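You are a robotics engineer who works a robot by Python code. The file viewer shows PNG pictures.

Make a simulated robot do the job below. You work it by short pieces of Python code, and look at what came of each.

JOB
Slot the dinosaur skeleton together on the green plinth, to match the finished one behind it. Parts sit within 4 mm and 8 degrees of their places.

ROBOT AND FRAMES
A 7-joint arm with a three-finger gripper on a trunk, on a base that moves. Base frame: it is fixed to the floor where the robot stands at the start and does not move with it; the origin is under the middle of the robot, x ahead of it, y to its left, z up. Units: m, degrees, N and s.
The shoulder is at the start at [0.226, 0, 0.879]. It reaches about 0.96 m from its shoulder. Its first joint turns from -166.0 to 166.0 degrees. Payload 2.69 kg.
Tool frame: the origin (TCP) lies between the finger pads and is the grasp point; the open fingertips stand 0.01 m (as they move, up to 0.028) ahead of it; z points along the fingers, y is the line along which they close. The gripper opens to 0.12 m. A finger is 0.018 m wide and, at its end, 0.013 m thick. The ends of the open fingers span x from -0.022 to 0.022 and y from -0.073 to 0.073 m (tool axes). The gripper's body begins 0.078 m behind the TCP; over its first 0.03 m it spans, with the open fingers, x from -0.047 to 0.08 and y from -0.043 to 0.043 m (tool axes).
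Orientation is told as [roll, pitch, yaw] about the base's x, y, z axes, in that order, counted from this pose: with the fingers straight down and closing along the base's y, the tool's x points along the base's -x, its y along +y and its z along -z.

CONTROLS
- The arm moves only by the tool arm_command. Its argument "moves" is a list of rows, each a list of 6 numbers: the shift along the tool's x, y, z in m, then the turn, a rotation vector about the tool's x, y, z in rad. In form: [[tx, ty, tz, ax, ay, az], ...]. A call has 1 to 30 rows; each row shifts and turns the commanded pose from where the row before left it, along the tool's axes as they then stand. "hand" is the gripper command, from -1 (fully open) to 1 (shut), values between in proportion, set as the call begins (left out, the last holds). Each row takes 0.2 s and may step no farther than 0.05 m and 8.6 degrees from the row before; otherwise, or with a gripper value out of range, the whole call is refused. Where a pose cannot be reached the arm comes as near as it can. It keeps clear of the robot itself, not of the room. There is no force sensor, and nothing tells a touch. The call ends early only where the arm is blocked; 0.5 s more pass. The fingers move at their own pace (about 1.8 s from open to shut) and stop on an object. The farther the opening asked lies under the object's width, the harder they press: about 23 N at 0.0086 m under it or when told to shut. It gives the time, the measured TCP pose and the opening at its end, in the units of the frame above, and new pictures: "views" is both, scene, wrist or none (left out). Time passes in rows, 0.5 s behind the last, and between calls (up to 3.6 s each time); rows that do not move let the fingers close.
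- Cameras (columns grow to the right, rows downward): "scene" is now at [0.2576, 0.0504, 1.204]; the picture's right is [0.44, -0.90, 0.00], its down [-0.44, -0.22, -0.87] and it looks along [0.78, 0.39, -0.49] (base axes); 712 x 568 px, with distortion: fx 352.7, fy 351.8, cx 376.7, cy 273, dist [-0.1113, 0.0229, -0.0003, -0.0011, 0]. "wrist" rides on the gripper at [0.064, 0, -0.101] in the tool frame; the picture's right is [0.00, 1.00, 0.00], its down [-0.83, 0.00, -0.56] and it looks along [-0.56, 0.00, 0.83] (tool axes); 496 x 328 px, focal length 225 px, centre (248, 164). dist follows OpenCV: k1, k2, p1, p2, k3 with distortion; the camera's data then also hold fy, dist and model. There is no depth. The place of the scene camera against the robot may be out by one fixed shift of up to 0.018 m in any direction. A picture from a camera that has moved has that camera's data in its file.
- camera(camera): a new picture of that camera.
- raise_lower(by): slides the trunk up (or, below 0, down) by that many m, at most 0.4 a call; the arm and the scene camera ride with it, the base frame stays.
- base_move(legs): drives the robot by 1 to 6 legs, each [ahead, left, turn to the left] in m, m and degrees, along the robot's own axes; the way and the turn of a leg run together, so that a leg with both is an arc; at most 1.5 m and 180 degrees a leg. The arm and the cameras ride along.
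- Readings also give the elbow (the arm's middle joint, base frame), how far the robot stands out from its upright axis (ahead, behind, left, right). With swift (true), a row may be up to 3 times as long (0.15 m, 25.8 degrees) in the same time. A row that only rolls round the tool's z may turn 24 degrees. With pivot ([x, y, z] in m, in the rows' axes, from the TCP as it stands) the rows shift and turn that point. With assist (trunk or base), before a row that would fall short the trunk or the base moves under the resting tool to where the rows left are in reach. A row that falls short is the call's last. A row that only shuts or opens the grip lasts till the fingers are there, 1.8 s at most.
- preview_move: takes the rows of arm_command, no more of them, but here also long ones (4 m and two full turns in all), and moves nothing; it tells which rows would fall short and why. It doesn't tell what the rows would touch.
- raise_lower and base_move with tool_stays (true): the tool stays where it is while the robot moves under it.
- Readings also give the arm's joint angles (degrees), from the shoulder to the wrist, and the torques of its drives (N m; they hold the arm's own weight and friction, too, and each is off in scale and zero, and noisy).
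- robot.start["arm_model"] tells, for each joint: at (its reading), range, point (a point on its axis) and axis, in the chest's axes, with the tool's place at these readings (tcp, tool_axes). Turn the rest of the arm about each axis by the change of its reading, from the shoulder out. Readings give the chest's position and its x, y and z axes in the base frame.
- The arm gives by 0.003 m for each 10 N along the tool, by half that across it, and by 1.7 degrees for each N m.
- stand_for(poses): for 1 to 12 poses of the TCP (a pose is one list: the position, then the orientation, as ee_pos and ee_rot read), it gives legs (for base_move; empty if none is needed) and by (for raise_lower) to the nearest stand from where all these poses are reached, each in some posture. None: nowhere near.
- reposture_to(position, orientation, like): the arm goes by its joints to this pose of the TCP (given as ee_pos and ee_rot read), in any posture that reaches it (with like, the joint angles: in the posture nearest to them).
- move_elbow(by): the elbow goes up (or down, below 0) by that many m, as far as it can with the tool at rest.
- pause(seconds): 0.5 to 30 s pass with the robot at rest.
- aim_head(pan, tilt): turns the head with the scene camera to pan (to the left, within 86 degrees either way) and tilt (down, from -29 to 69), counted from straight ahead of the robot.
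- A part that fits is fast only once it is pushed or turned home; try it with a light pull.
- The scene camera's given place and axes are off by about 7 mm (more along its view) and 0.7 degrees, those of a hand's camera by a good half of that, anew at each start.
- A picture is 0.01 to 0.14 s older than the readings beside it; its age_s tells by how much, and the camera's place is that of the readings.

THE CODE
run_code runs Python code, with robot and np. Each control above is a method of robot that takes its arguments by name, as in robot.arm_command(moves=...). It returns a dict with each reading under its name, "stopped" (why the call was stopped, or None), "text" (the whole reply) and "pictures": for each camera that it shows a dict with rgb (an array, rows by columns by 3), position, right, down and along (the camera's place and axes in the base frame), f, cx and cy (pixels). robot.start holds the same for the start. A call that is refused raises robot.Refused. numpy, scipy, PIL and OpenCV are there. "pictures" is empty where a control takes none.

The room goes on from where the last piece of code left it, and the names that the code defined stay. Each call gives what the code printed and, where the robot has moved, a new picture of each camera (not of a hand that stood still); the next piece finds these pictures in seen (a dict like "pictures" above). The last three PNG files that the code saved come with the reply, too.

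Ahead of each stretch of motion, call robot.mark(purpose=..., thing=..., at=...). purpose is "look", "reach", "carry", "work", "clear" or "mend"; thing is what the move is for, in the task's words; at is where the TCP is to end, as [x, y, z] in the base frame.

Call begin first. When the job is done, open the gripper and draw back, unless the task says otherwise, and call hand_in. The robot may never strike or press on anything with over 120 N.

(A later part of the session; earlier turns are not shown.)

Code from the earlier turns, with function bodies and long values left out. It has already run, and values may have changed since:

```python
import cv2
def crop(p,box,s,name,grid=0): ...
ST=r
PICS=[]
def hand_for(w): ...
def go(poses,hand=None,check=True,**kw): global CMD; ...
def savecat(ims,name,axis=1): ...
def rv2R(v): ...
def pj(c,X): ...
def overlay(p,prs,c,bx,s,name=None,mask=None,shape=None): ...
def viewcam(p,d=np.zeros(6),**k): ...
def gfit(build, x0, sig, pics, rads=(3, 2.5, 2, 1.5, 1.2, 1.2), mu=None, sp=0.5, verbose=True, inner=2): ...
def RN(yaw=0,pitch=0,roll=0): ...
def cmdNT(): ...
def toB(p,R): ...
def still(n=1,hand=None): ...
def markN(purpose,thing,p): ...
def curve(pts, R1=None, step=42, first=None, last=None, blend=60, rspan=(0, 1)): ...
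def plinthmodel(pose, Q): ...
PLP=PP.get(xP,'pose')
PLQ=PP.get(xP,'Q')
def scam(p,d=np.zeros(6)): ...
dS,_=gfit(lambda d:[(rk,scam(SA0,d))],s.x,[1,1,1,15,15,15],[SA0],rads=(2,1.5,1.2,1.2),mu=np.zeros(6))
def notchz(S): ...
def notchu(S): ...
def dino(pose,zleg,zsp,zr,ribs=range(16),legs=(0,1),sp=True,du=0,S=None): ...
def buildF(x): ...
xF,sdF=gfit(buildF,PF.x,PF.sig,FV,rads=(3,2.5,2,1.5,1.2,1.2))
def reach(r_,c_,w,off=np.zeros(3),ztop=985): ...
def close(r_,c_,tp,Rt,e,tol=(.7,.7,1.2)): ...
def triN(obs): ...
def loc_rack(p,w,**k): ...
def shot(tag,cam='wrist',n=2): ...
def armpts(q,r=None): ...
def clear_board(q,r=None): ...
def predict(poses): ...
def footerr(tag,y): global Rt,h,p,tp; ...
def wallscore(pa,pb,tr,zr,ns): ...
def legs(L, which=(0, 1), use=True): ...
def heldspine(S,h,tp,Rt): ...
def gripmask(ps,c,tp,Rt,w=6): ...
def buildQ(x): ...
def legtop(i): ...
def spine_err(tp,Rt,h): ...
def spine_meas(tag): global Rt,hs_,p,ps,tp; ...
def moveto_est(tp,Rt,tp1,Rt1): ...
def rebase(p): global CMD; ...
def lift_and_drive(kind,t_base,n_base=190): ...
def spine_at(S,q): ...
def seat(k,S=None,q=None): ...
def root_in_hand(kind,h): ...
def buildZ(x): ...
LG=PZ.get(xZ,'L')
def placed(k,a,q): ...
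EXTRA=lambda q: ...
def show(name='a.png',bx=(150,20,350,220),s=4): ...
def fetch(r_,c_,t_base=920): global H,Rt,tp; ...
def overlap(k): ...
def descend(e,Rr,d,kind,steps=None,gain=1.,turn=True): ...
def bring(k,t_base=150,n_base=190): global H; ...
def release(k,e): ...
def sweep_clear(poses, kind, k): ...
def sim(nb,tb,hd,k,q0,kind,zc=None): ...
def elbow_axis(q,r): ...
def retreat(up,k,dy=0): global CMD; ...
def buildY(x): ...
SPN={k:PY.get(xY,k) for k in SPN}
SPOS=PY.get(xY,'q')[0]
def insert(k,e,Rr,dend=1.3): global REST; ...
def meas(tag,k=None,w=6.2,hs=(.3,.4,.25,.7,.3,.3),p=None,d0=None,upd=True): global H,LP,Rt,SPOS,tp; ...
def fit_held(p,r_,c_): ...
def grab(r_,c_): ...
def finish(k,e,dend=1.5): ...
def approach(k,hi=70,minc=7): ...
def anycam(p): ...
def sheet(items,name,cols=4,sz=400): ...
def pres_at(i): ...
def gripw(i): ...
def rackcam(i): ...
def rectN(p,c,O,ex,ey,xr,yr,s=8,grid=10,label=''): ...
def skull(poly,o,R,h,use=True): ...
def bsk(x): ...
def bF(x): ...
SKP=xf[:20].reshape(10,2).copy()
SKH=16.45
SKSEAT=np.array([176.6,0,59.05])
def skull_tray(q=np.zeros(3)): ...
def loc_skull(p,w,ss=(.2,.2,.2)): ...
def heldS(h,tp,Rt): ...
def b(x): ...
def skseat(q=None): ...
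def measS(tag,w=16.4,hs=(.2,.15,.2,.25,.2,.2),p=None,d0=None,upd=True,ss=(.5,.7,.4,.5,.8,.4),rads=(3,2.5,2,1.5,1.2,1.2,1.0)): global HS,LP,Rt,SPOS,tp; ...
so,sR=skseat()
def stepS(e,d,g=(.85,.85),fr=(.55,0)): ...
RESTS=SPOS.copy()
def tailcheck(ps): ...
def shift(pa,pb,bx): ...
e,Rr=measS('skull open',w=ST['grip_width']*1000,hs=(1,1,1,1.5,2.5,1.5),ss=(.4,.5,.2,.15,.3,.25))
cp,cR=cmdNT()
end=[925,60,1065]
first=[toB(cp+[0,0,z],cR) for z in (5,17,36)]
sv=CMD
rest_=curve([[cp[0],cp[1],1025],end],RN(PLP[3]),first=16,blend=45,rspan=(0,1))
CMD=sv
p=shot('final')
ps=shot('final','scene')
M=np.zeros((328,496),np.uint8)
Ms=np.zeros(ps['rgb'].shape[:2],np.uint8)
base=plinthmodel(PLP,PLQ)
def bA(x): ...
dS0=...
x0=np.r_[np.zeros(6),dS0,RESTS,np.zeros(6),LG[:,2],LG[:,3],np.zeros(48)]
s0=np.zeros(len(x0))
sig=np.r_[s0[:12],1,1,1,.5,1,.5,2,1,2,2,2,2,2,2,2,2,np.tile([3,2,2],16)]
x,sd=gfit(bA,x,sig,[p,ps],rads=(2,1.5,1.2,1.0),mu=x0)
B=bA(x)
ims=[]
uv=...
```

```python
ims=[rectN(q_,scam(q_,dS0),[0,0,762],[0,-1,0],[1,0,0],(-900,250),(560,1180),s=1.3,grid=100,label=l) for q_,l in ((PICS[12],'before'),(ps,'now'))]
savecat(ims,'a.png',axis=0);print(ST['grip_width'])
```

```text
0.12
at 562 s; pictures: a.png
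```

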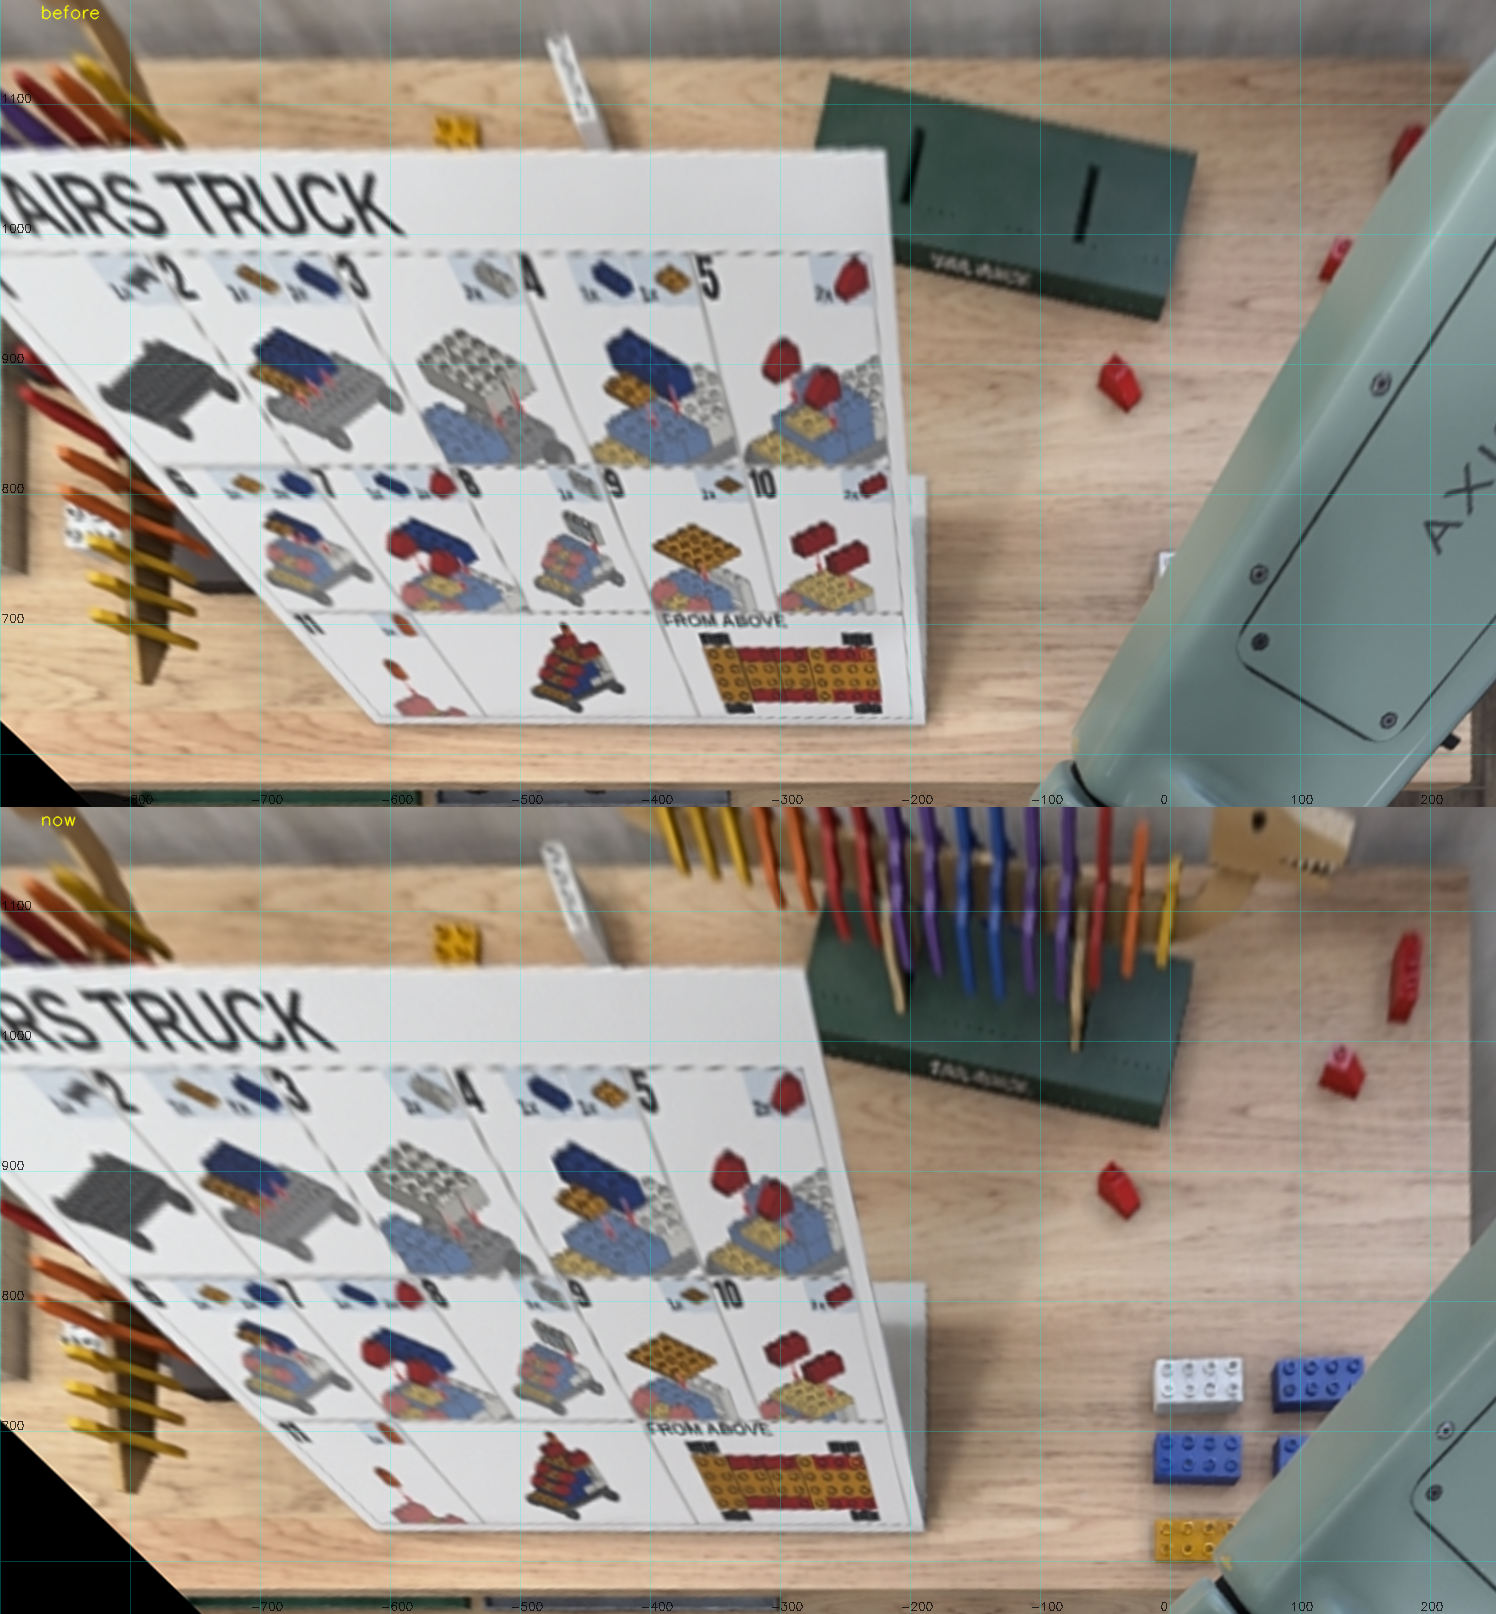

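Request:
hand_in()

```text
Handed in.
```

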